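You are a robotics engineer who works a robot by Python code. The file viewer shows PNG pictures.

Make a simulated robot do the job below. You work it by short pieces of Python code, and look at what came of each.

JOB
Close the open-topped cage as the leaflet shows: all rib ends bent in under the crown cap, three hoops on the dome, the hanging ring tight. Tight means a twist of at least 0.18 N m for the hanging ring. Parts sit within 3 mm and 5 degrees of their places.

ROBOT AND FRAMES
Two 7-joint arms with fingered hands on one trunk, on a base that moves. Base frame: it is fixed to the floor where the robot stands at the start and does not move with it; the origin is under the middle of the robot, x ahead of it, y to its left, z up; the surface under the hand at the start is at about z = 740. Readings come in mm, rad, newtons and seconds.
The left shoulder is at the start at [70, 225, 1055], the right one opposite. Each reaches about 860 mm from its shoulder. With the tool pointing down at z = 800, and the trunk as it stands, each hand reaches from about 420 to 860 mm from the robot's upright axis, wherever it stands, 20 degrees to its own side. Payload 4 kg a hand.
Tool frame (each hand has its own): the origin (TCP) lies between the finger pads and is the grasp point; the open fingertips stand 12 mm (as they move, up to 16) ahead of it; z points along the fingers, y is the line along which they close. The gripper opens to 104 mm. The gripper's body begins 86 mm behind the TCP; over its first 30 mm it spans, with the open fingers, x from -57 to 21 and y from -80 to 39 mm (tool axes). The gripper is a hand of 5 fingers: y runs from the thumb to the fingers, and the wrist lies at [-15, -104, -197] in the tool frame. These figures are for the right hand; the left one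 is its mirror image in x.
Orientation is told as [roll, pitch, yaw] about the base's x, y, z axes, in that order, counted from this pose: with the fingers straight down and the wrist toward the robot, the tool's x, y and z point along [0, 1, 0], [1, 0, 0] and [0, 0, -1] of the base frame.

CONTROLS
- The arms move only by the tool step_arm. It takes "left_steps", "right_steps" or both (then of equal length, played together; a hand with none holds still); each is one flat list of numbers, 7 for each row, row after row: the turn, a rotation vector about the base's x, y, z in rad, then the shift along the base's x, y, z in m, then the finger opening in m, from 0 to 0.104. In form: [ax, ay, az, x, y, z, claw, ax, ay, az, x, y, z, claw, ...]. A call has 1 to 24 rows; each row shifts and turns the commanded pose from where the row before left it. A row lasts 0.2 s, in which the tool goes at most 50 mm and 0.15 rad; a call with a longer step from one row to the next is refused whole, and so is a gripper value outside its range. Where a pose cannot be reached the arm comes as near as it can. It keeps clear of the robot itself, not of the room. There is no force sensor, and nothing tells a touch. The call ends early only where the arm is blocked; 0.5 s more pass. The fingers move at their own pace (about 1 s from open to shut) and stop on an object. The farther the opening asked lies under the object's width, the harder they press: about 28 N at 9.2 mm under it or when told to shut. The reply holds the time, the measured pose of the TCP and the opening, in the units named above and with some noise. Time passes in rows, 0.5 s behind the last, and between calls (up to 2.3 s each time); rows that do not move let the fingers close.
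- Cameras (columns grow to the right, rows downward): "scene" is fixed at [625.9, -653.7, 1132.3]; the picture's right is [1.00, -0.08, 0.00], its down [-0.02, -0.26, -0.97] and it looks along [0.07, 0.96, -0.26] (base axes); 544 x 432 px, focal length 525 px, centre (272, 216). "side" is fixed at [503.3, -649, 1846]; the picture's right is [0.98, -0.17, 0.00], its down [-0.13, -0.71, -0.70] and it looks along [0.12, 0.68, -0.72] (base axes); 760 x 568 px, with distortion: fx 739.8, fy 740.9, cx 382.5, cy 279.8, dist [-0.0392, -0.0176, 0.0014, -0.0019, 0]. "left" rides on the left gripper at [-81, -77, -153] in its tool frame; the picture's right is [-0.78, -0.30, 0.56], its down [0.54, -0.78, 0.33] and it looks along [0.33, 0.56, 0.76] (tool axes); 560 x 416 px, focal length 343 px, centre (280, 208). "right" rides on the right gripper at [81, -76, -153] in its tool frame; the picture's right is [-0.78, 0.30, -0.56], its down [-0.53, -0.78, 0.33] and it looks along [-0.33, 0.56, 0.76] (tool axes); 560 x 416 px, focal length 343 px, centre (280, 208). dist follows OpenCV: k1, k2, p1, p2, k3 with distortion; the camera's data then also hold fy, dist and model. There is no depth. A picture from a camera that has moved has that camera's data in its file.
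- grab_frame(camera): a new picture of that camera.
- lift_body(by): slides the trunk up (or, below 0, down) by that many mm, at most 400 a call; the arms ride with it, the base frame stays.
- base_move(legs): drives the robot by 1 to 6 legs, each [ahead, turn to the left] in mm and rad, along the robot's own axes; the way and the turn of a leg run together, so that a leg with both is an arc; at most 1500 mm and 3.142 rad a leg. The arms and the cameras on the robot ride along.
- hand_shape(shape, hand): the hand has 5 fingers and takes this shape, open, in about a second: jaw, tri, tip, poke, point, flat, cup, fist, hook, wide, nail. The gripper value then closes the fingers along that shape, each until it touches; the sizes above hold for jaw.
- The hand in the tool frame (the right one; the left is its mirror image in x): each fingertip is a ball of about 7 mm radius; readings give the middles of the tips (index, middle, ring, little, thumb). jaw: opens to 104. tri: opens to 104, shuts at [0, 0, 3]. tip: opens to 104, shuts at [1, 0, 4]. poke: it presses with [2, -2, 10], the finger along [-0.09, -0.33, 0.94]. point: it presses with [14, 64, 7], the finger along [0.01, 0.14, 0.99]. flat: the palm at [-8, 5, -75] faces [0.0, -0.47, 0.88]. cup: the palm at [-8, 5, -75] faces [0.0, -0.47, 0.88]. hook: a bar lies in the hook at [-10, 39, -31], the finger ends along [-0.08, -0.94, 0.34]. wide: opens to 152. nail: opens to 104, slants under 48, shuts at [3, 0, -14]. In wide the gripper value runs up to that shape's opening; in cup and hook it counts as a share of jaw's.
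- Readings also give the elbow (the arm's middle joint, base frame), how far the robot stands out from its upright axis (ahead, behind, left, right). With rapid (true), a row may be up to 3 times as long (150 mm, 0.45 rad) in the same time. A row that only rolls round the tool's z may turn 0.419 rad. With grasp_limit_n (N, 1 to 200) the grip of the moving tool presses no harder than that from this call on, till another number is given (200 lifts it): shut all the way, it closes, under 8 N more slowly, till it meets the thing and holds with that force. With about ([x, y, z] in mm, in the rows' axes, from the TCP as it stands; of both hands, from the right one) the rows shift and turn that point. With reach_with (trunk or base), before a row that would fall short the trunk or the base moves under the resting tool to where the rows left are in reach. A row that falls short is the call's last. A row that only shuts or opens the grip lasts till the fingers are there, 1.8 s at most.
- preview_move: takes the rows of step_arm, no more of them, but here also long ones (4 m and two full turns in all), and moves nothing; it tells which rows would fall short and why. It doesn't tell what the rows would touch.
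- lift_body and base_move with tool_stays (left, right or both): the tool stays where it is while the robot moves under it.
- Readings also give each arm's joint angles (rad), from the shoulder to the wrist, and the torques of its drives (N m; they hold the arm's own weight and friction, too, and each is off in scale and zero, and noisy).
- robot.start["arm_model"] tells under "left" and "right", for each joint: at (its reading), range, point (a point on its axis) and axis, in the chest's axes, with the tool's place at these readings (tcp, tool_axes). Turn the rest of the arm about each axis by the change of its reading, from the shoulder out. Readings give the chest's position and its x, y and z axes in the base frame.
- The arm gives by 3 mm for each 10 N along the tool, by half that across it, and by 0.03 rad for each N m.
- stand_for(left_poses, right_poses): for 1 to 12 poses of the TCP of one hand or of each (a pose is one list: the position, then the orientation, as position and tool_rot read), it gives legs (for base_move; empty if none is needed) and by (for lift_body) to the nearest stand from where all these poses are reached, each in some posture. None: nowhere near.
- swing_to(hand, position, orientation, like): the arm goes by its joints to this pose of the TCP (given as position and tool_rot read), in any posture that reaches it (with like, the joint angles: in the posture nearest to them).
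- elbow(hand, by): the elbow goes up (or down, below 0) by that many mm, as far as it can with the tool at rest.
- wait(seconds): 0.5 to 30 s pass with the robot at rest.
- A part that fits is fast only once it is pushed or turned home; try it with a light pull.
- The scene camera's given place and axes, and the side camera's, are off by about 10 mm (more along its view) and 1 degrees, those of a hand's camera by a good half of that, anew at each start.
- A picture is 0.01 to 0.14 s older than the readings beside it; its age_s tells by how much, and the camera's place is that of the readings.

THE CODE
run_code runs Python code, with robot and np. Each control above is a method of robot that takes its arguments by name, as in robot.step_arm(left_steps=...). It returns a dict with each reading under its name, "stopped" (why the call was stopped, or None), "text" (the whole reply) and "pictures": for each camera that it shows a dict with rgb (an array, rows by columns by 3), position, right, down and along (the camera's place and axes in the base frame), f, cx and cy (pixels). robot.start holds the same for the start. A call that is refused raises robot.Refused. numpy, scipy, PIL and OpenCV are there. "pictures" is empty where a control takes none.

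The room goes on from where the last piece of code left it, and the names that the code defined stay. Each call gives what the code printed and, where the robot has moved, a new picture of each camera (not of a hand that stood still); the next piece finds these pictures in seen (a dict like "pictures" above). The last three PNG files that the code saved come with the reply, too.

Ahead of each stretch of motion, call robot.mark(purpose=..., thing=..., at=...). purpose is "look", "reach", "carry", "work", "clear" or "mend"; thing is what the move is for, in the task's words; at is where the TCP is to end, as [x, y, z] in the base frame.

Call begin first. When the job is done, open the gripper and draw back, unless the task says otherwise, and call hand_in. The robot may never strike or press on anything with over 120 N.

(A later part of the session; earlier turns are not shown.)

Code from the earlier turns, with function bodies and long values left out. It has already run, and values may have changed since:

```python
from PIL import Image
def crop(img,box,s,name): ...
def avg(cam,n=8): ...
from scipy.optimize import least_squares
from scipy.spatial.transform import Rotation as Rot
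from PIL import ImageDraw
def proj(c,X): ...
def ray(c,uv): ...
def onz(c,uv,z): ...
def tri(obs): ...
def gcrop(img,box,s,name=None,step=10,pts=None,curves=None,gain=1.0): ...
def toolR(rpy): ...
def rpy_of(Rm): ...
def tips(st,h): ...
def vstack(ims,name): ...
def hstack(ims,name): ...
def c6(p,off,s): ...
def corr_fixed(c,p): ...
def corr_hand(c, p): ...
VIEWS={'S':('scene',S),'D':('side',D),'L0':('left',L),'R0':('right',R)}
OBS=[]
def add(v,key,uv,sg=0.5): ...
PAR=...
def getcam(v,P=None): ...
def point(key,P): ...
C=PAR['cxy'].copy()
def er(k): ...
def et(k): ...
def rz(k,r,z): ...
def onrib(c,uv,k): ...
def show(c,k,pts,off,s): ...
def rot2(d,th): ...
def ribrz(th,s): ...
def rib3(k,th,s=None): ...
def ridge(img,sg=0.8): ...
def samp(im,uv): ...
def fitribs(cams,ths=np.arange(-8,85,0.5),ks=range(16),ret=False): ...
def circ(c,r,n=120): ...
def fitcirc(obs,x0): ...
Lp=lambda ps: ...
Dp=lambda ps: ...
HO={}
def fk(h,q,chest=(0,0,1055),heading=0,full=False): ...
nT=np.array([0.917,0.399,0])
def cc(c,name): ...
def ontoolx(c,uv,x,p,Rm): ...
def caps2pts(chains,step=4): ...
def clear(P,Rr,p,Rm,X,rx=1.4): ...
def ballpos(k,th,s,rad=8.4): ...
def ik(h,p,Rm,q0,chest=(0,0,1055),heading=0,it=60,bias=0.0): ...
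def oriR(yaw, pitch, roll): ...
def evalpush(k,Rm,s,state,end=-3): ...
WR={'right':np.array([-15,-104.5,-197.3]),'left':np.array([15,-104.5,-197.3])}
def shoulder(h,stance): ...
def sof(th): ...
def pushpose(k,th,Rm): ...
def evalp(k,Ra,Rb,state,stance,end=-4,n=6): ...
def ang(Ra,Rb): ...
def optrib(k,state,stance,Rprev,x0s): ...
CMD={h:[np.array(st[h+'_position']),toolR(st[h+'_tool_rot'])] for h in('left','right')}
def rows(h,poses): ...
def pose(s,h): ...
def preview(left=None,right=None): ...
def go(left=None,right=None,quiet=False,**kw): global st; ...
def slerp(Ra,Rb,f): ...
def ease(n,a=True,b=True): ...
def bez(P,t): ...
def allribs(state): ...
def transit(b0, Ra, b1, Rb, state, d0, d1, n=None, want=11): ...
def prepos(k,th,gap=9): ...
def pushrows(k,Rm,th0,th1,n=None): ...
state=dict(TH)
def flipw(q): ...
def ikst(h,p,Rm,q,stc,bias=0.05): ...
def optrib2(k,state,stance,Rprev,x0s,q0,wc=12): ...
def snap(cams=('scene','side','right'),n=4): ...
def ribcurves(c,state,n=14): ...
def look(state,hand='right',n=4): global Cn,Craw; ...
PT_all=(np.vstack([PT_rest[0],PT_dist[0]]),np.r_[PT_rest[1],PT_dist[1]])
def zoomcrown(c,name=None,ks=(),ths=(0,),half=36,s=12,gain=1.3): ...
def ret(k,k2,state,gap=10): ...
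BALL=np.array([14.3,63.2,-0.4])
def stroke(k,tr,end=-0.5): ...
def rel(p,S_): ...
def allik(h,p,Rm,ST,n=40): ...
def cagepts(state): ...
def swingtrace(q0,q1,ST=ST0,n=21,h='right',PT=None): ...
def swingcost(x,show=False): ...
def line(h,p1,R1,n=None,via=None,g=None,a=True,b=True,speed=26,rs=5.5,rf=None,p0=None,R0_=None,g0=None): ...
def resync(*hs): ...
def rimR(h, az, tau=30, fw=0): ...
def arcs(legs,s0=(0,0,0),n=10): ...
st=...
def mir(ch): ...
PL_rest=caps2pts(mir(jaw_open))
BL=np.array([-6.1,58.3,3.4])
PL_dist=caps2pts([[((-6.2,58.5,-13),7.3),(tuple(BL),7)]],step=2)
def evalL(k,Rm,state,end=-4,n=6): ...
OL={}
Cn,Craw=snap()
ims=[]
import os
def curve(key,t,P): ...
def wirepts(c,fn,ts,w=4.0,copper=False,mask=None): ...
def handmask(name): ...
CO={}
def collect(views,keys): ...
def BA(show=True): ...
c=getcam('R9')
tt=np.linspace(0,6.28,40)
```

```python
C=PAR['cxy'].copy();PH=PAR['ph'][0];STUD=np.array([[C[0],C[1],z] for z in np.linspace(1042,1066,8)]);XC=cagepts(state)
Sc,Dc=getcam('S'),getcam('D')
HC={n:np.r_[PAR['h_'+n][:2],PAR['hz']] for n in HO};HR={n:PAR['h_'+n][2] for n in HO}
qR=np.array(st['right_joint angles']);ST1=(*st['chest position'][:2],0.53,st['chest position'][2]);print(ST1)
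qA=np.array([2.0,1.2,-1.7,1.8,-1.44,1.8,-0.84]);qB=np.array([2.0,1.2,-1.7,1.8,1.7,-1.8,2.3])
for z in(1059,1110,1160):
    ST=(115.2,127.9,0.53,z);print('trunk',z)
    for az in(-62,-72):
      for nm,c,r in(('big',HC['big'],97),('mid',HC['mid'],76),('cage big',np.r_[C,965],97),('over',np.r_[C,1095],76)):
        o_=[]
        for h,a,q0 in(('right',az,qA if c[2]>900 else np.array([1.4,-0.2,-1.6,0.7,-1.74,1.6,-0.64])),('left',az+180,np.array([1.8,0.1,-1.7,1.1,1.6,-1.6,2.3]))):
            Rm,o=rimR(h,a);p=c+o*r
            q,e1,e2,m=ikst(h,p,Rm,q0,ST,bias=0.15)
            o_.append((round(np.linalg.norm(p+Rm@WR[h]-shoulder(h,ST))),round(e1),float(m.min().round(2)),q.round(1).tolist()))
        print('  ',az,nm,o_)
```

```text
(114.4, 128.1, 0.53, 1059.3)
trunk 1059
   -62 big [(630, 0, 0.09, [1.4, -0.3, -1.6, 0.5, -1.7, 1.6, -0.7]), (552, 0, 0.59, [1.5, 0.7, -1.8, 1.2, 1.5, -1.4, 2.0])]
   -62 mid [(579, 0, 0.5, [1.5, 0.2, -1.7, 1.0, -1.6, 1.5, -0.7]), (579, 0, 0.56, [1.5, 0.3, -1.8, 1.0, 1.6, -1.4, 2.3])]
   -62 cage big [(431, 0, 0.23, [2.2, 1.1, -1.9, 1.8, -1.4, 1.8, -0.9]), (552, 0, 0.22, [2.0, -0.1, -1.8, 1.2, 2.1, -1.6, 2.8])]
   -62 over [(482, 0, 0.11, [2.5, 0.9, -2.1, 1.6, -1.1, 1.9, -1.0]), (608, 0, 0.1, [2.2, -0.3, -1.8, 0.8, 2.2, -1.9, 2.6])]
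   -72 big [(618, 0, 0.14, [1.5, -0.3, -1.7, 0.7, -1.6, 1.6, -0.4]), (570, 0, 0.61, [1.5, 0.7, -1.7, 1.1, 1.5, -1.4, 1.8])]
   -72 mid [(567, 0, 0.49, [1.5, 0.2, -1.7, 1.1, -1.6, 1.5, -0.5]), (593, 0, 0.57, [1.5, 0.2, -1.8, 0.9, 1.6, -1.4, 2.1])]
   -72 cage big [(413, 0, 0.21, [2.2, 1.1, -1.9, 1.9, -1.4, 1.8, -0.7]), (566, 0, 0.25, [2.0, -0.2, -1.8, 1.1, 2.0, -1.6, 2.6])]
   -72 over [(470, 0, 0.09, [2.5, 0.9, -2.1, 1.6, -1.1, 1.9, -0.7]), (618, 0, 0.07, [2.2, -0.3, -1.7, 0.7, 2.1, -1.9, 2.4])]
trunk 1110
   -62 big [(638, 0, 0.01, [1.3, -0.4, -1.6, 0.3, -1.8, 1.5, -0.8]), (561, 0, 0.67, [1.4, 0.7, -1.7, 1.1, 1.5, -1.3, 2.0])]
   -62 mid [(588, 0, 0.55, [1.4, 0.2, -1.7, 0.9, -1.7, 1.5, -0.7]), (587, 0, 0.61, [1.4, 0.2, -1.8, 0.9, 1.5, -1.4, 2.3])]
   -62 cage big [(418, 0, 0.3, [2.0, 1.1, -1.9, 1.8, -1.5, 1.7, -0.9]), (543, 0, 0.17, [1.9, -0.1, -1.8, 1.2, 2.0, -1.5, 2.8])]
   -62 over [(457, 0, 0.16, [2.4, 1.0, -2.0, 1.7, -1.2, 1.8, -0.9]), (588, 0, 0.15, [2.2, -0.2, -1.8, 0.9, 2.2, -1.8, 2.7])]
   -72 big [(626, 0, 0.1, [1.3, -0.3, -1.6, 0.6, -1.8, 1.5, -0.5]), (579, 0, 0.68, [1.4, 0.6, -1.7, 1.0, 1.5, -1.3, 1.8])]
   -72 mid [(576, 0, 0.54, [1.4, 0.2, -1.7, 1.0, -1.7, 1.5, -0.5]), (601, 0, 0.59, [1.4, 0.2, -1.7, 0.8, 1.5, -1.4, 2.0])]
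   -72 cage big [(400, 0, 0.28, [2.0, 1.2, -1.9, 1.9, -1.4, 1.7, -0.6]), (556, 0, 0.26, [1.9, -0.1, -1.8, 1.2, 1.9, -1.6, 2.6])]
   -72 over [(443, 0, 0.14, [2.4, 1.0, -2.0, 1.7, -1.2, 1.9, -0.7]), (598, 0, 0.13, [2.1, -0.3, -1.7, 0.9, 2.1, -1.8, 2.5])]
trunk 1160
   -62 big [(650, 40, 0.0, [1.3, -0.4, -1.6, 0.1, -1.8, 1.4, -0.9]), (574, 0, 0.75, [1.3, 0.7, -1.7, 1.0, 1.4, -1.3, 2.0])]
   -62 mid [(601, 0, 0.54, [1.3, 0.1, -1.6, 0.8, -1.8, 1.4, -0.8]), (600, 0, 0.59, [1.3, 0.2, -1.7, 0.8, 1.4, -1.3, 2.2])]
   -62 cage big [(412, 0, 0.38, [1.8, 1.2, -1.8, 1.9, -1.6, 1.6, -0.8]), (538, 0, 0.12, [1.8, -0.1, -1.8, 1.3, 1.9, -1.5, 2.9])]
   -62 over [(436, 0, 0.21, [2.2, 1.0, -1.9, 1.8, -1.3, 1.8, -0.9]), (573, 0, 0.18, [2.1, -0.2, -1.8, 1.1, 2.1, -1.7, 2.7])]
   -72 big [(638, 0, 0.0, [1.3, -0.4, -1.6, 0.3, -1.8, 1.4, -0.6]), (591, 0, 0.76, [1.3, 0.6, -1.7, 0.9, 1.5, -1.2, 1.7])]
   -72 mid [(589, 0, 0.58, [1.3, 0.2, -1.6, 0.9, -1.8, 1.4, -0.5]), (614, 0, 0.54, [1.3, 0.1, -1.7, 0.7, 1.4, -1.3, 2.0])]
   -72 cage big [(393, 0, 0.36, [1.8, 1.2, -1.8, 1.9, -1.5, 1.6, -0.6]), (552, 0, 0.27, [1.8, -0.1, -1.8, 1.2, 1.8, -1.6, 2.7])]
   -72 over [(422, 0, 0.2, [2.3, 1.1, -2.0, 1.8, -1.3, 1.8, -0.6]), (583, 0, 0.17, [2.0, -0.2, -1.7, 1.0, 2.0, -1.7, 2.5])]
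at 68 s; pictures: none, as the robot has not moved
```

```python
def chk(nm,c,r,az,ST,tau=24):
    o_=[]
    for h,a,q0 in(('right',az,qA if c[2]>900 else np.array([1.4,-0.2,-1.6,0.7,-1.74,1.6,-0.64])),('left',az+180,np.array([1.8,0.1,-1.7,1.1,1.6,-1.6,2.3]))):
        Rm,o=rimR(h,a,tau);p=c+o*r
        q,e1,e2,m=ikst(h,p,Rm,q0,ST,bias=0.15)
        o_.append((round(np.linalg.norm(p+Rm@WR[h]-shoulder(h,ST))),round(e1),float(m.min().round(2)),q.round(1).tolist()))
    print('  ',nm,az,ST[2:],o_)
for hd in(0.53,0.62,0.70):
    for az in(-66,-80,-90): chk('big',HC['big'],97,az,(115,128,hd,1059))
for hd in(0.45,0.53):
    for az in(-66,-80): chk('mid',HC['mid'],76,az,(115,128,hd,1059))
for hd in(0.45,0.53):
  for z in(1059,1160,1220):
    chk('over',np.r_[C,1095],76,-72.5,(115,128,hd,z));chk('cage',np.r_[C,965],97,-72.5,(115,128,hd,z))
```

```text
big -66 (0.53, 1059) [(640, 33, 0.0, [1.4, -0.4, -1.6, 0.3, -1.7, 1.6, -0.7]), (553, 0, 0.57, [1.6, 0.7, -1.8, 1.2, 1.4, -1.4, 2.0])]
   big -80 (0.53, 1059) [(629, 0, 0.03, [1.5, -0.4, -1.7, 0.5, -1.7, 1.7, -0.3]), (573, 0, 0.61, [1.5, 0.6, -1.8, 1.1, 1.4, -1.4, 1.7])]
   big -90 (0.53, 1059) [(625, 0, 0.04, [1.5, -0.4, -1.7, 0.6, -1.6, 1.7, -0.1]), (586, 0, 0.65, [1.5, 0.6, -1.7, 1.0, 1.4, -1.4, 1.5])]
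   big -66 (0.62, 1059) [(619, 0, 0.2, [1.5, -0.2, -1.7, 0.6, -1.6, 1.6, -0.5]), (573, 0, 0.57, [1.5, 0.5, -1.8, 1.1, 1.5, -1.4, 1.9])]
   big -80 (0.62, 1059) [(609, 0, 0.23, [1.5, -0.2, -1.7, 0.8, -1.6, 1.6, -0.2]), (593, 0, 0.61, [1.5, 0.5, -1.7, 0.9, 1.4, -1.4, 1.6])]
   big -90 (0.62, 1059) [(605, 0, 0.22, [1.5, -0.2, -1.7, 0.8, -1.5, 1.6, 0.0]), (606, 0, 0.65, [1.5, 0.4, -1.7, 0.8, 1.4, -1.4, 1.4])]
   big -66 (0.7, 1059) [(601, 0, 0.36, [1.5, -0.0, -1.7, 0.8, -1.6, 1.6, -0.4]), (591, 0, 0.57, [1.5, 0.4, -1.8, 0.9, 1.5, -1.4, 1.9])]
   big -80 (0.7, 1059) [(591, 0, 0.37, [1.5, -0.0, -1.7, 0.9, -1.5, 1.6, -0.1]), (611, 0, 0.61, [1.5, 0.3, -1.7, 0.7, 1.4, -1.4, 1.5])]
   big -90 (0.7, 1059) [(587, 0, 0.37, [1.5, -0.0, -1.7, 1.0, -1.5, 1.6, 0.1]), (624, 0, 0.55, [1.5, 0.2, -1.7, 0.6, 1.4, -1.4, 1.3])]
   mid -66 (0.45, 1059) [(602, 0, 0.4, [1.5, 0.0, -1.7, 0.8, -1.7, 1.6, -0.7]), (569, 0, 0.52, [1.6, 0.3, -1.8, 1.1, 1.5, -1.5, 2.3])]
   mid -80 (0.45, 1059) [(592, 0, 0.4, [1.5, 0.0, -1.8, 0.9, -1.6, 1.6, -0.4]), (584, 0, 0.56, [1.6, 0.3, -1.8, 1.0, 1.5, -1.5, 2.0])]
   mid -66 (0.53, 1059) [(584, 0, 0.44, [1.5, 0.1, -1.8, 1.0, -1.6, 1.6, -0.6]), (588, 0, 0.52, [1.6, 0.2, -1.8, 0.9, 1.5, -1.5, 2.2])]
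   mid -80 (0.53, 1059) [(573, 0, 0.42, [1.5, 0.2, -1.8, 1.1, -1.6, 1.6, -0.3]), (602, 0, 0.54, [1.5, 0.1, -1.8, 0.8, 1.5, -1.5, 1.9])]
   over -72.5 (0.45, 1059) [(484, 0, 0.12, [2.5, 0.7, -2.1, 1.6, -1.1, 1.9, -0.8]), (614, 0, 0.07, [2.2, -0.3, -1.8, 0.7, 2.2, -1.9, 2.4])]
   cage -72.5 (0.45, 1059) [(428, 0, 0.24, [2.2, 0.9, -2.0, 1.8, -1.3, 1.8, -0.7]), (561, 0, 0.28, [2.0, -0.1, -1.8, 1.1, 2.0, -1.7, 2.6])]
   over -72.5 (0.45, 1160) [(438, 0, 0.23, [2.3, 0.9, -2.0, 1.8, -1.3, 1.8, -0.6]), (578, 0, 0.21, [2.1, -0.2, -1.8, 1.0, 2.1, -1.7, 2.6])]
   cage -72.5 (0.45, 1160) [(409, 0, 0.35, [1.9, 1.0, -1.9, 1.9, -1.5, 1.7, -0.6]), (546, 0, 0.3, [1.8, -0.1, -1.8, 1.2, 1.8, -1.6, 2.7])]
   over -72.5 (0.45, 1220) [(420, 0, 0.29, [2.1, 0.9, -2.0, 1.8, -1.4, 1.7, -0.6]), (565, 0, 0.23, [2.0, -0.2, -1.8, 1.1, 2.0, -1.7, 2.6])]
   cage -72.5 (0.45, 1220) [(409, 0, 0.44, [1.7, 1.0, -1.9, 1.9, -1.7, 1.6, -0.6]), (546, 0, 0.27, [1.7, -0.1, -1.8, 1.2, 1.6, -1.6, 2.7])]
   over -72.5 (0.53, 1059) [(469, 0, 0.07, [2.6, 0.8, -2.1, 1.6, -1.1, 1.9, -0.7]), (629, 19, 0.0, [2.2, -0.4, -1.8, 0.5, 2.1, -2.0, 2.3])]
   cage -72.5 (0.53, 1059) [(412, 0, 0.18, [2.2, 1.1, -2.0, 1.9, -1.4, 1.8, -0.6]), (577, 0, 0.17, [2.0, -0.2, -1.8, 1.0, 2.0, -1.7, 2.5])]
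   over -72.5 (0.53, 1160) [(422, 0, 0.17, [2.3, 1.0, -2.0, 1.8, -1.3, 1.8, -0.6]), (595, 0, 0.09, [2.1, -0.3, -1.8, 0.9, 2.0, -1.8, 2.5])]
   cage -72.5 (0.53, 1160) [(392, 0, 0.31, [1.9, 1.1, -1.9, 2.0, -1.6, 1.7, -0.6]), (564, 0, 0.19, [1.8, -0.2, -1.8, 1.1, 1.8, -1.6, 2.6])]
   over -72.5 (0.53, 1220) [(404, 0, 0.24, [2.1, 1.0, -2.0, 1.9, -1.4, 1.8, -0.6]), (582, 0, 0.12, [1.9, -0.3, -1.8, 1.0, 1.9, -1.7, 2.6])]
   cage -72.5 (0.53, 1220) [(392, 0, 0.42, [1.8, 1.1, -1.9, 2.0, -1.7, 1.6, -0.5]), (564, 0, 0.19, [1.6, -0.2, -1.8, 1.1, 1.6, -1.6, 2.7])]
at 68 s; pictures: none, as the robot has not moved
```

```python
Rrim=rimR('right',-72.5,24)[0]
def yawed(y): return Rot.from_euler('z',y-287.5,degrees=True).as_matrix()@Rrim
for park in([660,-40,1080],[620,-80,1050],[600,-130,1030]):
    W=[(np.array([700,110,1095.]),oriR(85,-14,25)),(np.array(park,float),oriR(120,-15,5)),(np.array([530,30,1040.]),yawed(170)),(np.array([480,200,1020.]),yawed(220)),(np.array([560,350,900.]),yawed(270)),(HC['mid']+rimR('right',-72.5)[1]*76+[0,0,40],Rrim)]
    print(park,preview(right=W))
ORL={k:oriR(*OL[k]) for k in OL}
pl=prepos(4,state[4],12)-ORL[4]@BL;print(pl,CMD['left'])
WL=[(pl,ORL[4]),(ballpos(4,0,100)-ORL[4]@BL,ORL[4]),(prepos(3,state[3],12)-ORL[3]@BL,ORL[3]),(ballpos(3,0,100)-ORL[3]@BL,ORL[3]),(np.array([560,400,1000.]),oriR(10,0,0)),(np.array([521,448,765.]),oriR(10,0,0)),(np.array([560,330,1100.]),oriR(0,0,0)),(np.r_[C,1090],oriR(0,0,0))]
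print(preview(left=WL[:6]));print(preview(left=[(pl,ORL[4])]))
```

```text
[660, -40, 1080] right hand would fall short: row 5, 6 (row 5: joint 2 at its end (1 is at the shoulder); short by 168.0 mm and 0.698 rad; another posture of the arm reaches the last pose; with reach_with the robot looks for a place from which the rows are in reach)
[620, -80, 1050] right hand would fall short: row 5, 6 (row 5: joint 2 at its end (1 is at the shoulder); short by 168.0 mm and 0.698 rad; another posture of the arm reaches the last pose; with reach_with the robot looks for a place from which the rows are in reach)
[600, -130, 1030] right hand would fall short: row 5, 6 (row 5: joint 2 at its end (1 is at the shoulder); short by 168.0 mm and 0.698 rad; another posture of the arm reaches the last pose; with reach_with the robot looks for a place from which the rows are in reach)
[ 576.22  339.16 1030.84] [array([ 172.6,  735.2, 1072.7]), array([[-0.5 ,  0.87,  0.  ],
       [ 0.87,  0.5 , -0.  ],
       [-0.  , -0.  , -1.  ]])]
left hand would fall short: row 1, 2, 3, 4, 5, 6 (row 1: joint 1, 2 at its end (1 is at the shoulder); short by 21.0 mm and 0.017 rad; another posture of the arm reaches the last pose; with reach_with the robot looks for a place from which the rows are in reach)
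left hand would fall short: row 1 (row 1: joint 1, 2 at its end (1 is at the shoulder); short by 21.0 mm and 0.017 rad; another posture of the arm reaches the last pose; with reach_with the robot looks for a place from which the rows are in reach)
at 68 s; pictures: scene, side
```

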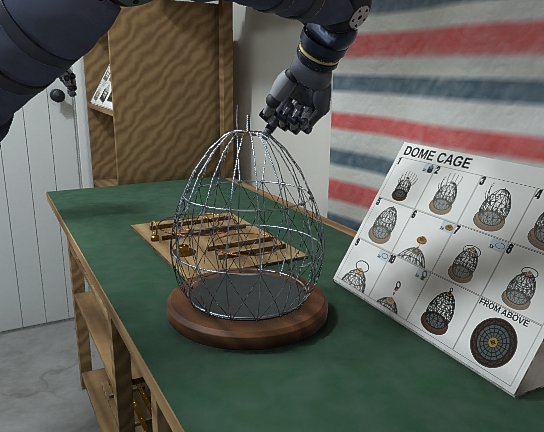

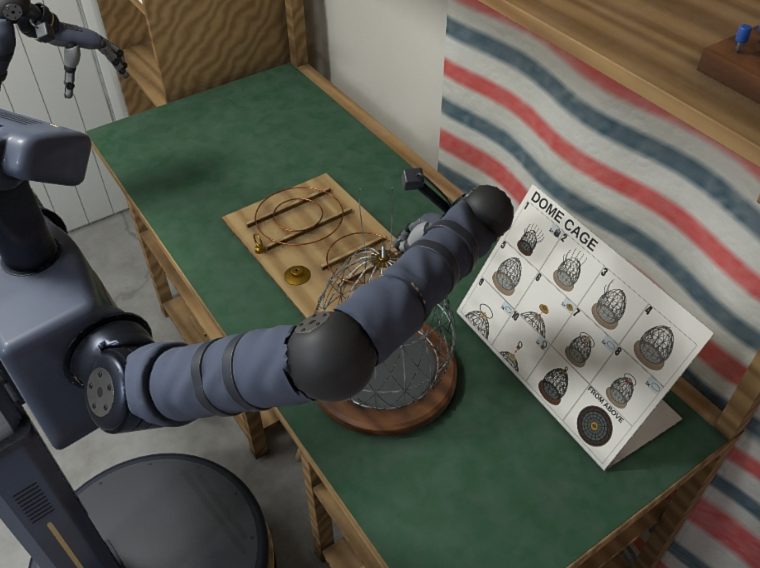

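```python
PL_all=(np.vstack([PL_rest[0],PL_dist[0]]),np.r_[PL_rest[1],PL_dist[1]])
qL=np.array(st['left_joint angles'])
pLs=np.array([520,420,1070.]);RLs=oriR(3,9,-12)
for q0 in([1.6,0.6,-1.0,1.9,1.0,-1.6,0.8],[2.0,0.7,-1.6,1.9,1.4,-1.3,0.8]):
    qLe,e1,e2,m=ikst('left',pLs,RLs,q0,ST1);print(qLe,m.min());t_=swingtrace(qL,qLe,ST1,h='left',PT=PL_all);print(t_[::2].round(0),np.linalg.norm(np.diff(t_[:,:3],axis=0),axis=1).sum())
pw,Rw=np.array([700,60,1110.]),oriR(85,-14,25)
qw=ikst('right',pw,Rw,qR,ST1);print(qw[0],qw[3].min())
for pk,y in(([640,-80,1040],287.5),([600,-90,1040],230),([620,-90,1060],170),([620,-90,1060],130)):
    Rk=yawed(y);qk,e1,e2,m=ikst('right',np.array(pk,float),Rk,np.array([2.1,1.3,-1.8,1.8,-1.4,1.8,-0.7+np.radians(287.5-y)]),ST1)
    t_=swingtrace(qw[0],qk,ST1);print(pk,y,qk,m.min().round(2));print(t_[::3].round(0),np.linalg.norm(np.diff(t_[:,:3],axis=0),axis=1).sum())
```

```text
[ 1.52  0.61 -0.88  1.97  1.31 -1.51  0.85] 0.4944313267408802
[[ 172.  735. 1072.  578.    0. 1013.]
 [ 199.  733. 1050.  565.   28.  989.]
 [ 235.  725. 1033.  545.   52.  969.]
 [ 277.  709. 1023.  511.   71.  954.]
 [ 322.  686. 1020.  463.   82.  946.]
 [ 368.  654. 1023.  408.   86.  945.]
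 [ 412.  614. 1033.  348.   81.  952.]
 [ 450.  569. 1045.  286.   68.  968.]
 [ 481.  519. 1057.  224.   49.  991.]
 [ 504.  468. 1066.  165.   25. 1022.]
 [ 520.  420. 1070.  112.    0. 1057.]] 516.5053896799913
[ 1.97  0.76 -1.45  1.97  1.54 -1.12  0.91] 0.5422894846818946
[[ 172.  735. 1072.  578.    0. 1013.]
 [ 212.  729. 1056.  559.   27.  994.]
 [ 258.  715. 1047.  524.   49.  981.]
 [ 308.  691. 1045.  473.   64.  974.]
 [ 358.  658. 1050.  414.   71.  976.]
 [ 404.  617. 1060.  352.   69.  987.]
 [ 443.  570. 1070.  290.   59. 1007.]
 [ 473.  522. 1079.  231.   45. 1036.]
 [ 495.  477. 1082.  179.   28. 1072.]
 [ 510.  442. 1078.  138.   12. 1114.]
 [ 520.  420. 1070.  112.    0. 1159.]] 503.8950429638301
[-0.58  2.31  0.63  1.15 -0.42  1.71  2.53] 0.25521910058631914
[640, -80, 1040] 287.5 [ 2.94  1.43 -2.34  1.95 -1.39  2.01 -0.91] 0.0
[[ 700.   60. 1110.   61.    0. 1243.]
 [ 695.  -96. 1128.  168.  100. 1249.]
 [ 673. -198. 1087.  239.  160. 1198.]
 [ 669. -213. 1020.  247.  173. 1125.]
 [ 682. -158.  981.  209.  135. 1069.]
 [ 687.  -84.  988.  165.   78. 1055.]
 [ 676.  -41. 1022.  151.   30. 1084.]] 580.2110969074079
[600, -90, 1040] 230 [ 2.93  1.46 -2.26  2.   -1.06  2.01  0.32] 0.0
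[[ 700.   60. 1110.   61.    0. 1243.]
 [ 682.  -81. 1136.  161.  107. 1251.]
 [ 650. -172. 1102.  221.  155. 1201.]
 [ 635. -189. 1042.  222.  164. 1129.]
 [ 638. -144. 1003.  189.  131. 1071.]
 [ 643.  -80. 1004.  152.   77. 1054.]
 [ 637.  -34. 1033.  137.   27. 1078.]] 526.5447732445219
[620, -90, 1060] 170 [ 2.85  1.4  -2.23  1.84 -0.95  2.01  1.31] 0.0
[[ 700.   60. 1110.   61.    0. 1243.]
 [ 681.  -78. 1138.  161.   85. 1248.]
 [ 647. -168. 1105.  216.  117. 1198.]
 [ 629. -185. 1046.  212.  127. 1127.]
 [ 629. -147. 1007.  175.  104. 1073.]
 [ 635.  -94. 1005.  141.   67. 1061.]
 [ 637.  -60. 1034.  133.   28. 1092.]] 499.061704308563
[620, -90, 1060] 130 [ 2.53  1.45 -1.87  1.83 -1.01  2.01  1.99] 0.0
[[ 700.   60. 1110.   61.    0. 1243.]
 [ 681.  -65. 1139.  152.   77. 1249.]
 [ 647. -152. 1118.  207.   99. 1208.]
 [ 624. -181. 1069.  213.  108. 1144.]
 [ 619. -162. 1028.  183.   94. 1088.]
 [ 623. -120. 1017.  147.   64. 1063.]
 [ 628.  -84. 1036.  129.   27. 1077.]] 452.04182967926886
at 68 s; pictures: none, as the robot has not moved
```

```python
pc=CMD['right'][0];pw,Rw=np.array([705,65,1100.]),oriR(80,-10,30)
path=line('right',pw,Rw,via=[pc+er(2)*30+[0,0,40]],n=6)
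print([round(clear(*PT_all,p,Rm,XC)) for p,Rm in path],preview(right=path))
robot.mark(purpose="clear",thing="rib ends",at=[610,-90,975])
go(right=path)
qw=np.array(st['right_joint angles'])
pk=np.array([610,-90,975.]);qk,e1,e2,m=ikst('right',pk,Rrim,np.array([2.2,1.3,-1.8,1.9,-1.4,1.7,-0.7]),ST1);print(qk,m.min(),e1)
t_=swingtrace(qw,qk,ST1);print(t_[::2].round(0))
```

```text
[9, 25, 35, 44, 53, 58] every row is in reach
right t 69.2 pos [ 703.9   62.  1099.9] err [-1.1 -3.  -0.1] rot err [ 0.33  0.02 -0.37] grip 95.9 
   q [-0.6, 2.25, 0.62, 1.161, -0.356, 1.646, 2.597] tau [10.96, 11.65, 7.79, -3.34, 0.81, -0.12, 0.18]
[ 1.8   1.65 -1.28  2.16 -1.47  2.01 -0.86] 0.0 35.56510740337347
[[ 705.   64. 1100.   59.    0. 1229.]
 [ 700.   -8. 1100.   90.   53. 1238.]
 [ 693.  -72. 1093.  130.   95. 1235.]
 [ 684. -122. 1077.  171.  120. 1219.]
 [ 676. -153. 1056.  203.  129. 1195.]
 [ 669. -164. 1031.  215.  124. 1166.]
 [ 664. -158. 1009.  211.  108. 1135.]
 [ 658. -137.  991.  201.   84. 1106.]
 [ 650. -109.  981.  186.   55. 1084.]
 [ 639.  -81.  978.  169.   25. 1069.]
 [ 627.  -60.  981.  144.    0. 1063.]]
at 69 s; pictures: scene, right, side
```

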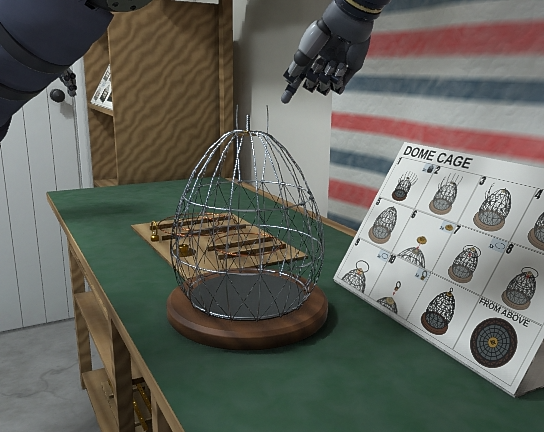

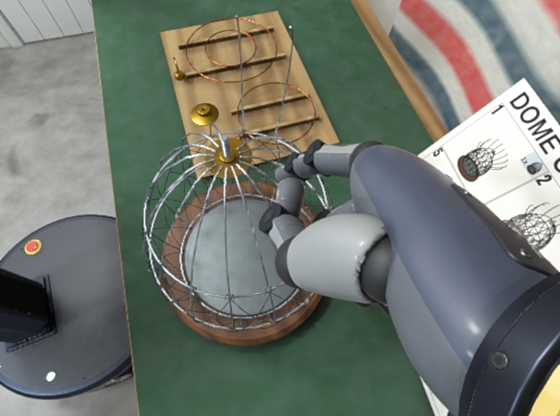

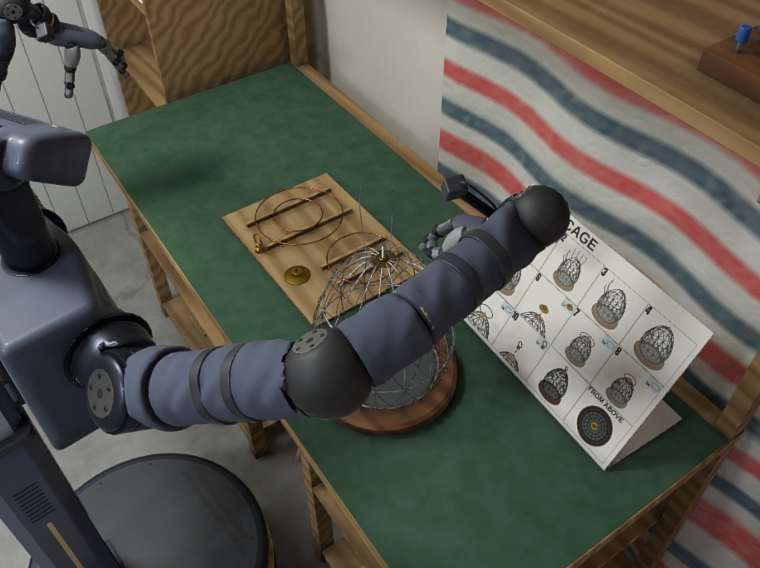

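```python
Rk=rimR('right',-72.5,24,fw=-28)[0]
if Rk[:,2]@nT<0: Rk=rimR('right',-72.5,24,fw=28)[0]
print(Rk[:,2]);pk=np.array([650,-80,1010.])
qk,e1,e2,m=ikst('right',pk,Rk,np.array([2.1,1.2,-1.8,1.9,-1.4,1.4,-0.7]),ST1);print(qk,m.min(),e1)
t_=swingtrace(qw,qk,ST1);print(t_[::2].round(0))
if e1<1 and m.min()>0.1 and t_[:,3].min()>55:
    st=robot.swing_to(hand='right',position=[float(v) for v in pk],orientation=[float(v) for v in rpy_of(Rk)],like=[float(v) for v in qk]);print(st['text'])
    CMD['right']=[pk.copy(),Rk.copy()]
```

```text
[ 0.29  0.52 -0.81]
[ 2.18  1.79 -1.52  2.33 -1.74  1.93 -0.89] 0.08150471308272422 0.0007174232060133699
[[ 705.   64. 1100.   59.    0. 1229.]
 [ 700.  -13. 1105.   95.   47. 1245.]
 [ 692.  -84. 1103.  144.   85. 1244.]
 [ 683. -143. 1092.  193.  108. 1229.]
 [ 674. -182. 1073.  233.  122. 1202.]
 [ 668. -199. 1049.  246.  126. 1167.]
 [ 666. -195. 1026.  242.  117. 1130.]
 [ 665. -174. 1009.  231.   95. 1094.]
 [ 663. -143. 1001.  214.   65. 1064.]
 [ 658. -109. 1001.  197.   31. 1042.]
 [ 650.  -80. 1010.  177.    0. 1031.]]
at 69 s; pictures: none, as the robot has not moved
```

```python
best=None
for pk in([700,-30,1000],[720,-40,980],[680,-40,960],[740,-30,1010],[700,-40,940]):
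    for fw in(0,10,20):
        Rk=rimR('right',-72.5,24,fw=fw)[0]
        if Rk[:,2]@nT<rimR('right',-72.5,24)[0][:,2]@nT-1e-6:Rk=rimR('right',-72.5,24,fw=-fw)[0]
        qk,e1,e2,m=ikst('right',np.array(pk,float),Rk,np.array([2.3,1.1,-2.0,1.8,-1.3,1.6,-0.7]),ST1,bias=0.03)
        t_=swingtrace(qw,qk,ST1);L_=np.linalg.norm(np.diff(t_[:,:3],axis=0),axis=1).sum()
        print(pk,fw,qk,m.min().round(2),round(e1),t_[3:,3].min().round(),round(L_))
        if e1<1 and m.min()>0.22 and t_[3:,3].min()>70 and (best is None or L_<best[0]):best=(L_,np.array(pk,float),Rk,qk)
if best:
    _,pk,Rk,qk=best;print('take',pk,qk)
    robot.mark(purpose="clear",thing="rib ends",at=[float(v) for v in pk])
    st=robot.swing_to(hand='right',position=[float(v) for v in pk],orientation=[float(v) for v in rpy_of(Rk)],like=[float(v) for v in qk]);print(st['text'])
    CMD['right']=[pk.copy(),Rk.copy()]
```

```text
[700, -30, 1000] 0 [ 2.44  1.3  -2.08  1.82 -1.46  1.99 -0.91] 0.02 0 119.0 543
[700, -30, 1000] 10 [ 2.45  1.41 -2.01  1.96 -1.58  1.94 -0.86] 0.07 0 127.0 526
[700, -30, 1000] 20 [ 2.43  1.51 -1.95  2.1  -1.7   1.87 -0.81] 0.13 0 130.0 520
[720, -40, 980] 0 [ 2.4   1.31 -2.1   1.77 -1.52  1.94 -0.98] 0.07 0 126.0 556
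[720, -40, 980] 10 [ 2.38  1.43 -2.02  1.92 -1.64  1.88 -0.91] 0.13 0 133.0 539
[720, -40, 980] 20 [ 2.38  1.53 -1.97  2.06 -1.76  1.81 -0.87] 0.2 0 132.0 536
[680, -40, 960] 0 [ 2.4   1.41 -2.08  1.95 -1.52  1.97 -0.87] 0.04 0 121.0 525
[680, -40, 960] 10 [ 2.37  1.52 -1.99  2.09 -1.64  1.91 -0.82] 0.09 0 123.0 518
[680, -40, 960] 20 [ 2.36  1.62 -1.95  2.23 -1.77  1.85 -0.79] 0.16 0 123.0 525
[740, -30, 1010] 0 [ 2.4   1.22 -2.09  1.64 -1.48  1.95 -1.02] 0.06 0 123.0 584
[740, -30, 1010] 10 [ 2.44  1.32 -2.06  1.8  -1.59  1.88 -0.95] 0.13 0 130.0 563
[740, -30, 1010] 20 [ 2.41  1.43 -1.98  1.95 -1.72  1.81 -0.89] 0.19 0 137.0 546
[700, -40, 940] 0 [ 2.33  1.4  -2.09  1.9  -1.56  1.9  -0.91] 0.11 0 118.0 542
[700, -40, 940] 10 [ 2.32  1.51 -2.02  2.04 -1.69  1.84 -0.85] 0.17 0 120.0 538
[700, -40, 940] 20 [ 2.31  1.61 -1.99  2.18 -1.83  1.76 -0.81] 0.24 0 120.0 548
take [700. -40. 940.] [ 2.31  1.61 -1.99  2.18 -1.83  1.76 -0.81]
time: 75.1
left_position: [173.0, 735.4, 1072.2]
left_tool_rot: [-0.002, 0.0, 0.523]
left_grip_width: 103.9
left_shape: jaw
left_fingertips: [[-6.1, 58.3, 3.4], [11.0, 58.8, 5.0], [28.0, 59.7, 0.4], [42.6, 56.8, -19.2], [-0.2, -58.5, 2.4]]
left_joint angles: [0.042, 1.374, 0.925, 1.927, 1.527, -1.916, 0.206]
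left_joint torques: [6.26, 12.44, 4.78, -0.4, -0.08, 1.08, 0.04]
left_elbow: [-92.7, 644.3, 1011.8]
right_position: [700.1, -39.2, 939.7]
right_tool_rot: [0.376, 0.391, -1.115]
right_grip_width: 95.9
right_shape: point
right_fingertips: [[14.1, 61.6, 0.1], [-8.6, -7.1, -55.9], [-25.5, -10.3, -63.0], [-37.1, -9.5, -67.1], [17.7, 29.7, -27.6]]
right_joint angles: [1.93, 1.607, -1.623, 2.175, -1.817, 1.745, -0.808]
right_joint torques: [4.06, -3.62, 8.1, -0.73, -0.48, -0.23, 0.19]
right_elbow: [463.0, -315.6, 1062.3]
trunk travel left (down, up): [-555.0, 385.0]
robot x, y, heading: [115.6, 124.3, 0.525]
stands out: [440.0, 270.0, 613.0, 622.0]
chest position: [114.0, 127.1, 1061.3]
chest axes: [[0.8626, 0.5059, -0.0002], [-0.5059, 0.8626, 0.0], [0.0002, 0.0001, 1.0]]
at 75 s; pictures: scene, right, side
```

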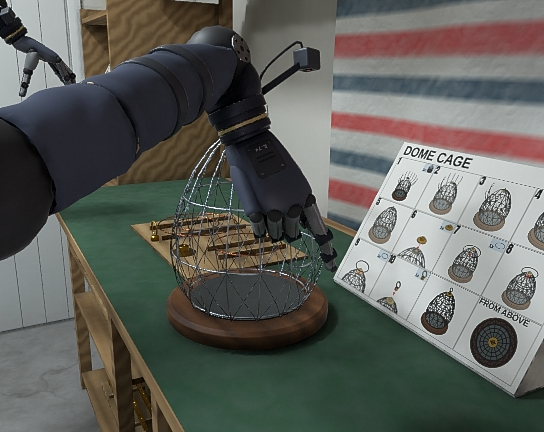

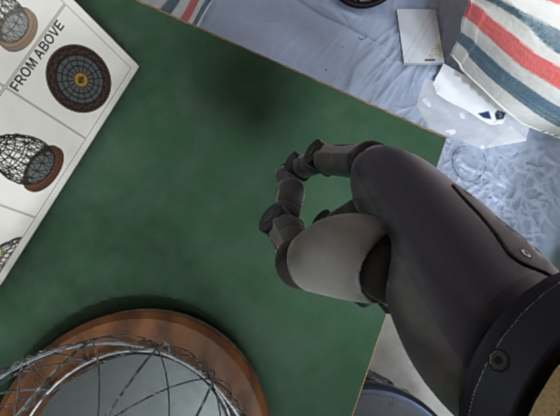

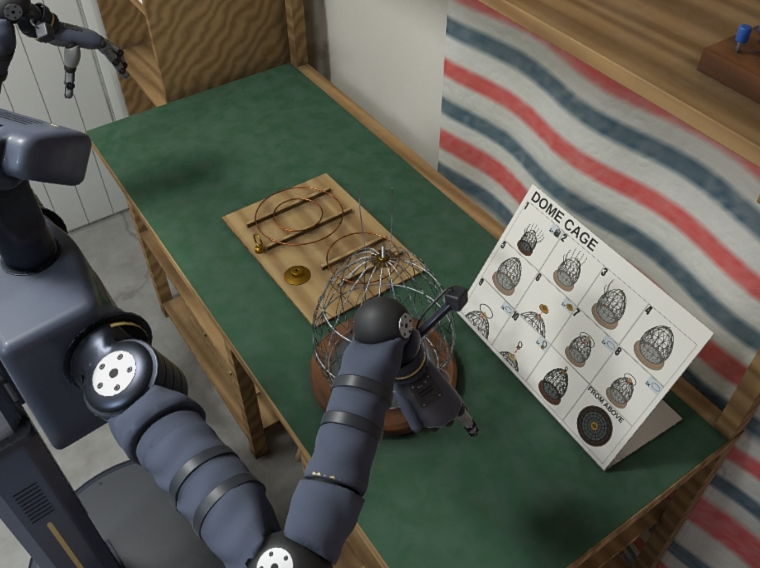

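```python
qL=np.array(st['left_joint angles']);pLs=np.array([535,405,1060.]);RLs=oriR(2,10,-13)
qLe,e1,e2,m=ikst('left',pLs,RLs,[1.97,0.76,-1.45,1.97,1.54,-1.12,0.91],ST1);print(qLe,m.min());t_=swingtrace(qL,qLe,ST1,h='left',PT=PL_all);print(t_[::4].round(0))
if t_[:,3].min()>70:
    robot.mark(purpose="reach",thing="last two rib ends",at=[576,339,1031])
    st=robot.swing_to(hand='left',position=[float(v) for v in pLs],orientation=[float(v) for v in rpy_of(RLs)],like=[float(v) for v in qLe]);print(st['text'])
    CMD['left']=[pLs.copy(),RLs.copy()]
    look(state,'left');VIEWS['L2']=('left',Craw['left'])
```

```text
[ 1.94  0.72 -1.46  1.96  1.5  -1.07  0.93] 0.5517457538577497
[[ 172.  735. 1072.  578.    0. 1011.]
 [ 262.  716. 1044.  522.   53.  978.]
 [ 367.  657. 1046.  410.   76.  972.]
 [ 455.  565. 1066.  280.   65. 1003.]
 [ 510.  467. 1076.  162.   32. 1068.]
 [ 535.  405. 1060.   90.    0. 1155.]]
time: 79.4
left_position: [535.4, 405.8, 1058.8]
left_tool_rot: [-0.226, -0.173, 0.035]
left_grip_width: 103.9
left_shape: jaw
left_fingertips: [[-6.1, 58.3, 3.4], [11.0, 58.8, 5.0], [28.0, 59.7, 0.4], [42.6, 56.8, -19.2], [-0.2, -58.5, 2.4]]
left_joint angles: [1.894, 0.719, -1.41, 1.96, 1.475, -1.1, 0.93]
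left_joint torques: [15.1, -0.88, 7.36, -3.0, -0.42, 1.14, 0.05]
left_elbow: [169.2, 657.0, 1145.7]
right_position: [699.4, -39.8, 939.7]
right_tool_rot: [0.376, 0.393, -1.116]
right_grip_width: 95.9
right_shape: point
right_fingertips: [[14.1, 61.6, 0.1], [-8.6, -7.1, -55.9], [-25.5, -10.3, -63.0], [-37.1, -9.5, -67.1], [17.7, 29.7, -27.6]]
right_joint angles: [1.932, 1.607, -1.625, 2.175, -1.817, 1.745, -0.806]
right_joint torques: [4.2, -2.65, 8.42, -0.83, -0.41, -0.21, 0.19]
right_elbow: [463.0, -315.6, 1062.3]
trunk travel left (down, up): [-556.0, 384.0]
robot x, y, heading: [115.6, 124.3, 0.525]
stands out: [584.0, 270.0, 495.0, 622.0]
chest position: [113.8, 126.1, 1059.8]
chest axes: [[0.8626, 0.5059, -0.0002], [-0.5059, 0.8626, 0.0002], [0.0003, -0.0001, 1.0]]
at 79 s; pictures: scene, left, side, a.png, b.png, c.png
```

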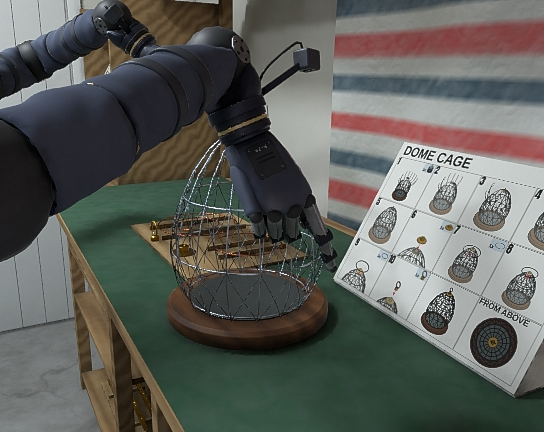

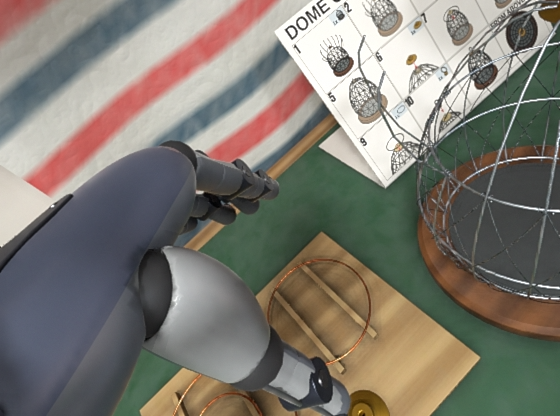

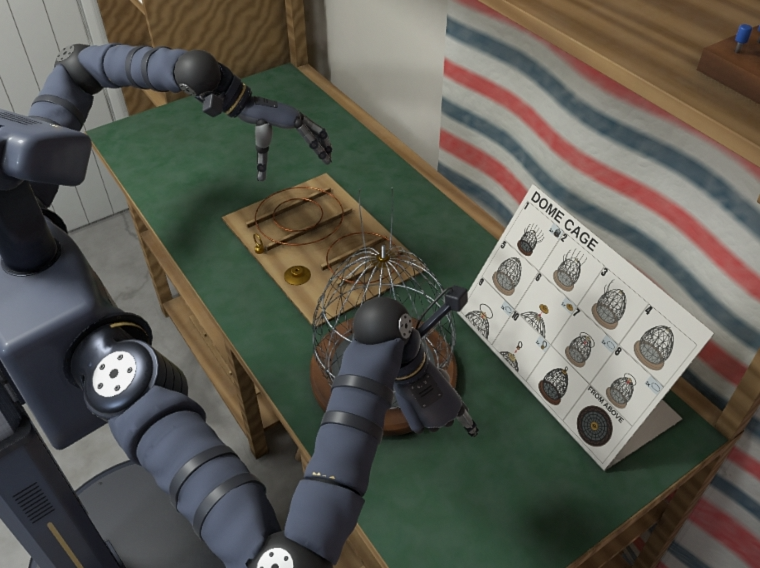

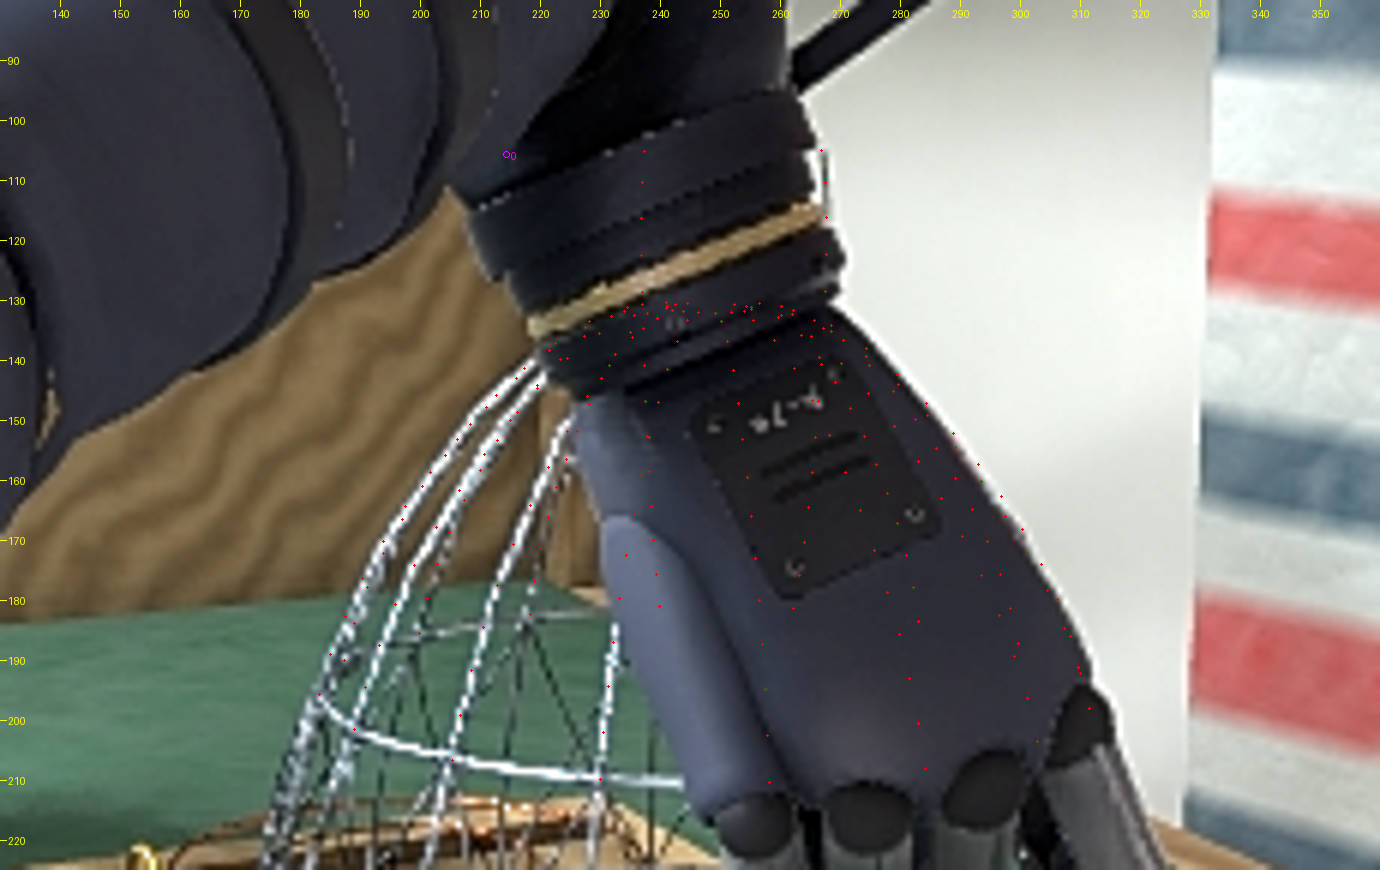

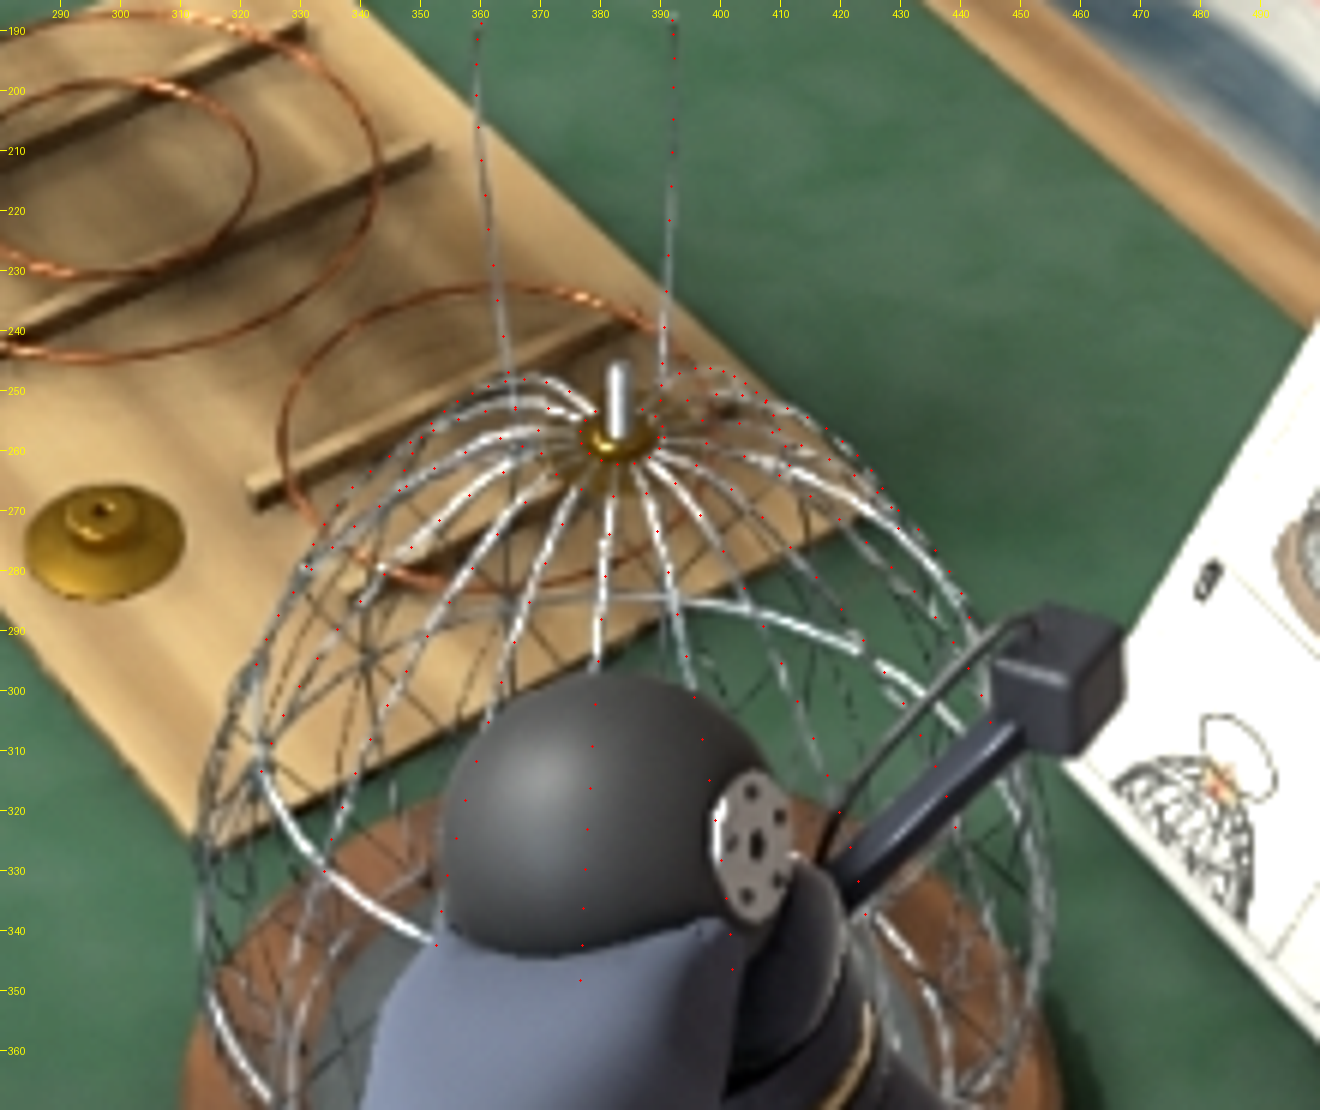

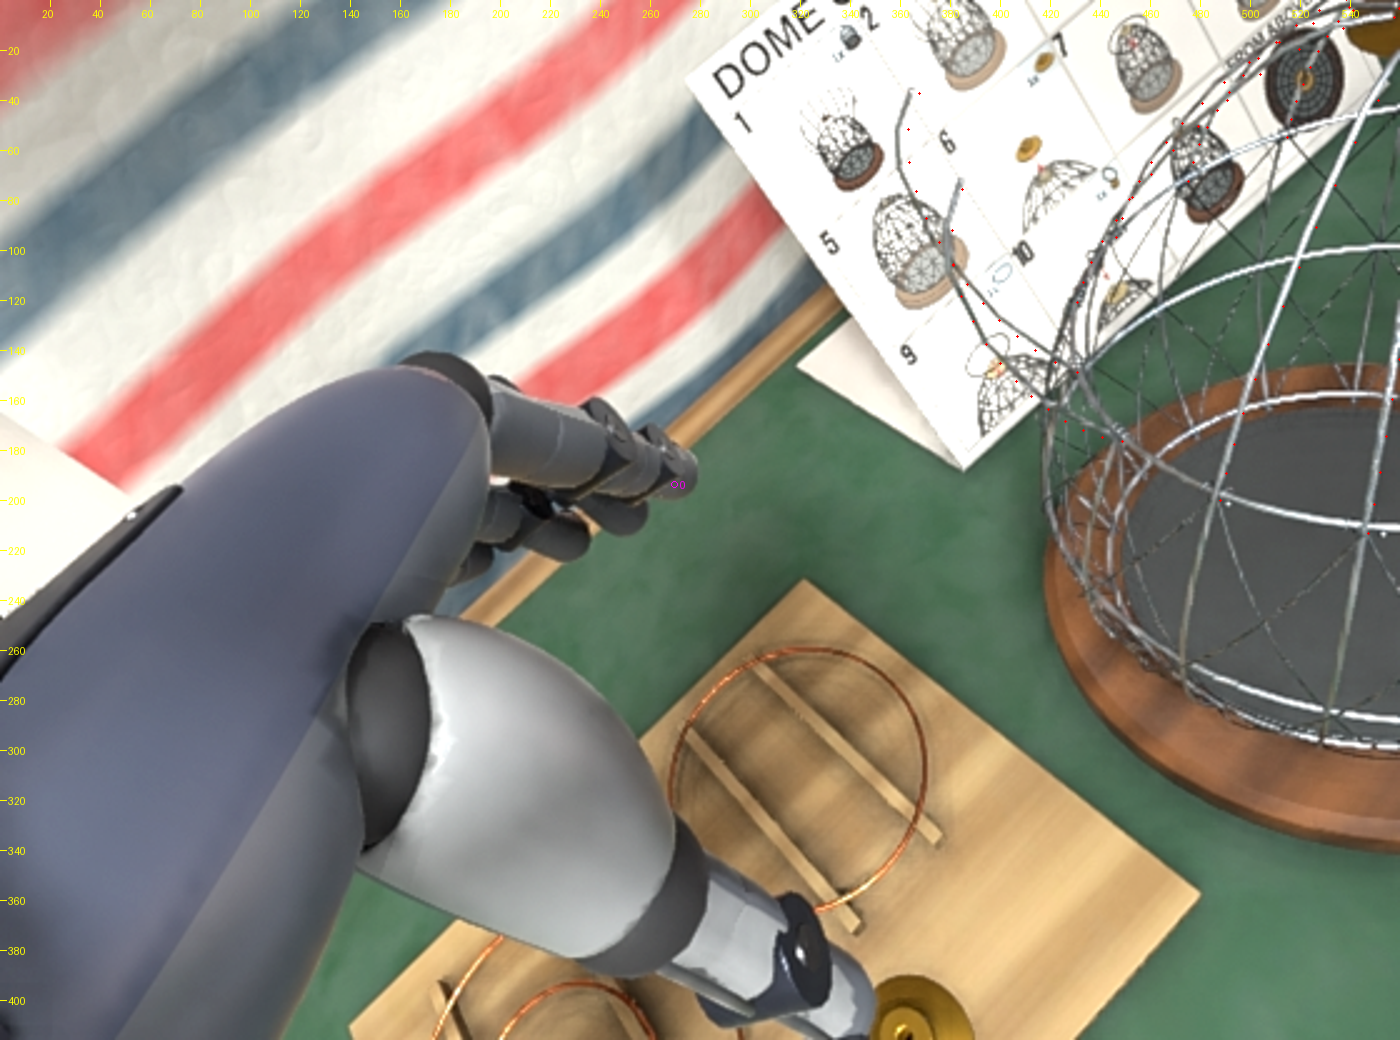

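```python
BALL_R,PT_R=BALL,PT_all;BALL,PT_all=BL,PL_all
def strokeL(k,tr,end=-2.0):
    pu=pushrows(k,ORL[k],state[k],end);pv=preview(left=tr+pu)
    if 'every row' not in pv: print(k,pv);raise SystemExit
    robot.mark(purpose="work",thing="rib end, bent in onto the crown",at=[float(v) for v in pu[-1][0]])
    go(left=tr+pu);state[k]=0
    b=tips(st,'left')[0];d=b-np.r_[C,0];print('   rib',k,'tips',st['left_fingertips'][:2],'r,t,z',round(d@er(k),1),round(d@et(k),1),round(b[2],1))
Ra=CMD['left'][1];b0=CMD['left'][0]+Ra@BL
tr,cl=transit(b0,Ra,prepos(4,state[4],11),ORL[4],state,np.array([20,-15,-10.]),er(4)*25);print(np.array(cl))
strokeL(4,tr)
Cn,Craw=snap(('side','left'));VIEWS['L3']=('left',Craw['left'])
done=[k for k in range(16) if state[k]==0]
hstack([zoomcrown(Cn['left'],ks=done,half=44,s=10,gain=1),zoomcrown(Cn['side'],ks=done,half=22,s=14)],'b.png')
Ra=CMD['left'][1];b0=CMD['left'][0]+Ra@BL
tr,cl=transit(b0,Ra,prepos(3,state[3],10),ORL[3],state,er(4)*45+[0,0,20],er(3)*35-(er(3)-er(4))*60);print(np.array(cl))
```

```text
[75.8 50.7 25.7 11. ]
left t 82.5 pos [ 588.9  227.6 1024. ] err [0.32 0.99 0.9 ] rot err [ 0.08 -0.34  0.3 ] grip 101.6 
   q [1.88, 0.225, -1.48, 1.866, 1.18, -1.11, 1.353] tau [15.03, -0.5, 6.74, -2.14, -0.27, 0.93, -0.02]
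   rib 4 tips [[-7.1, 59.0, 1.8], [11.0, 58.8, 5.0]] r,t,z 51.3 -0.7 1035.6
[ 8.2 27.7 19.3 11.1 16.6 10.1]
at 82 s; pictures: scene, left, side, b.png
```

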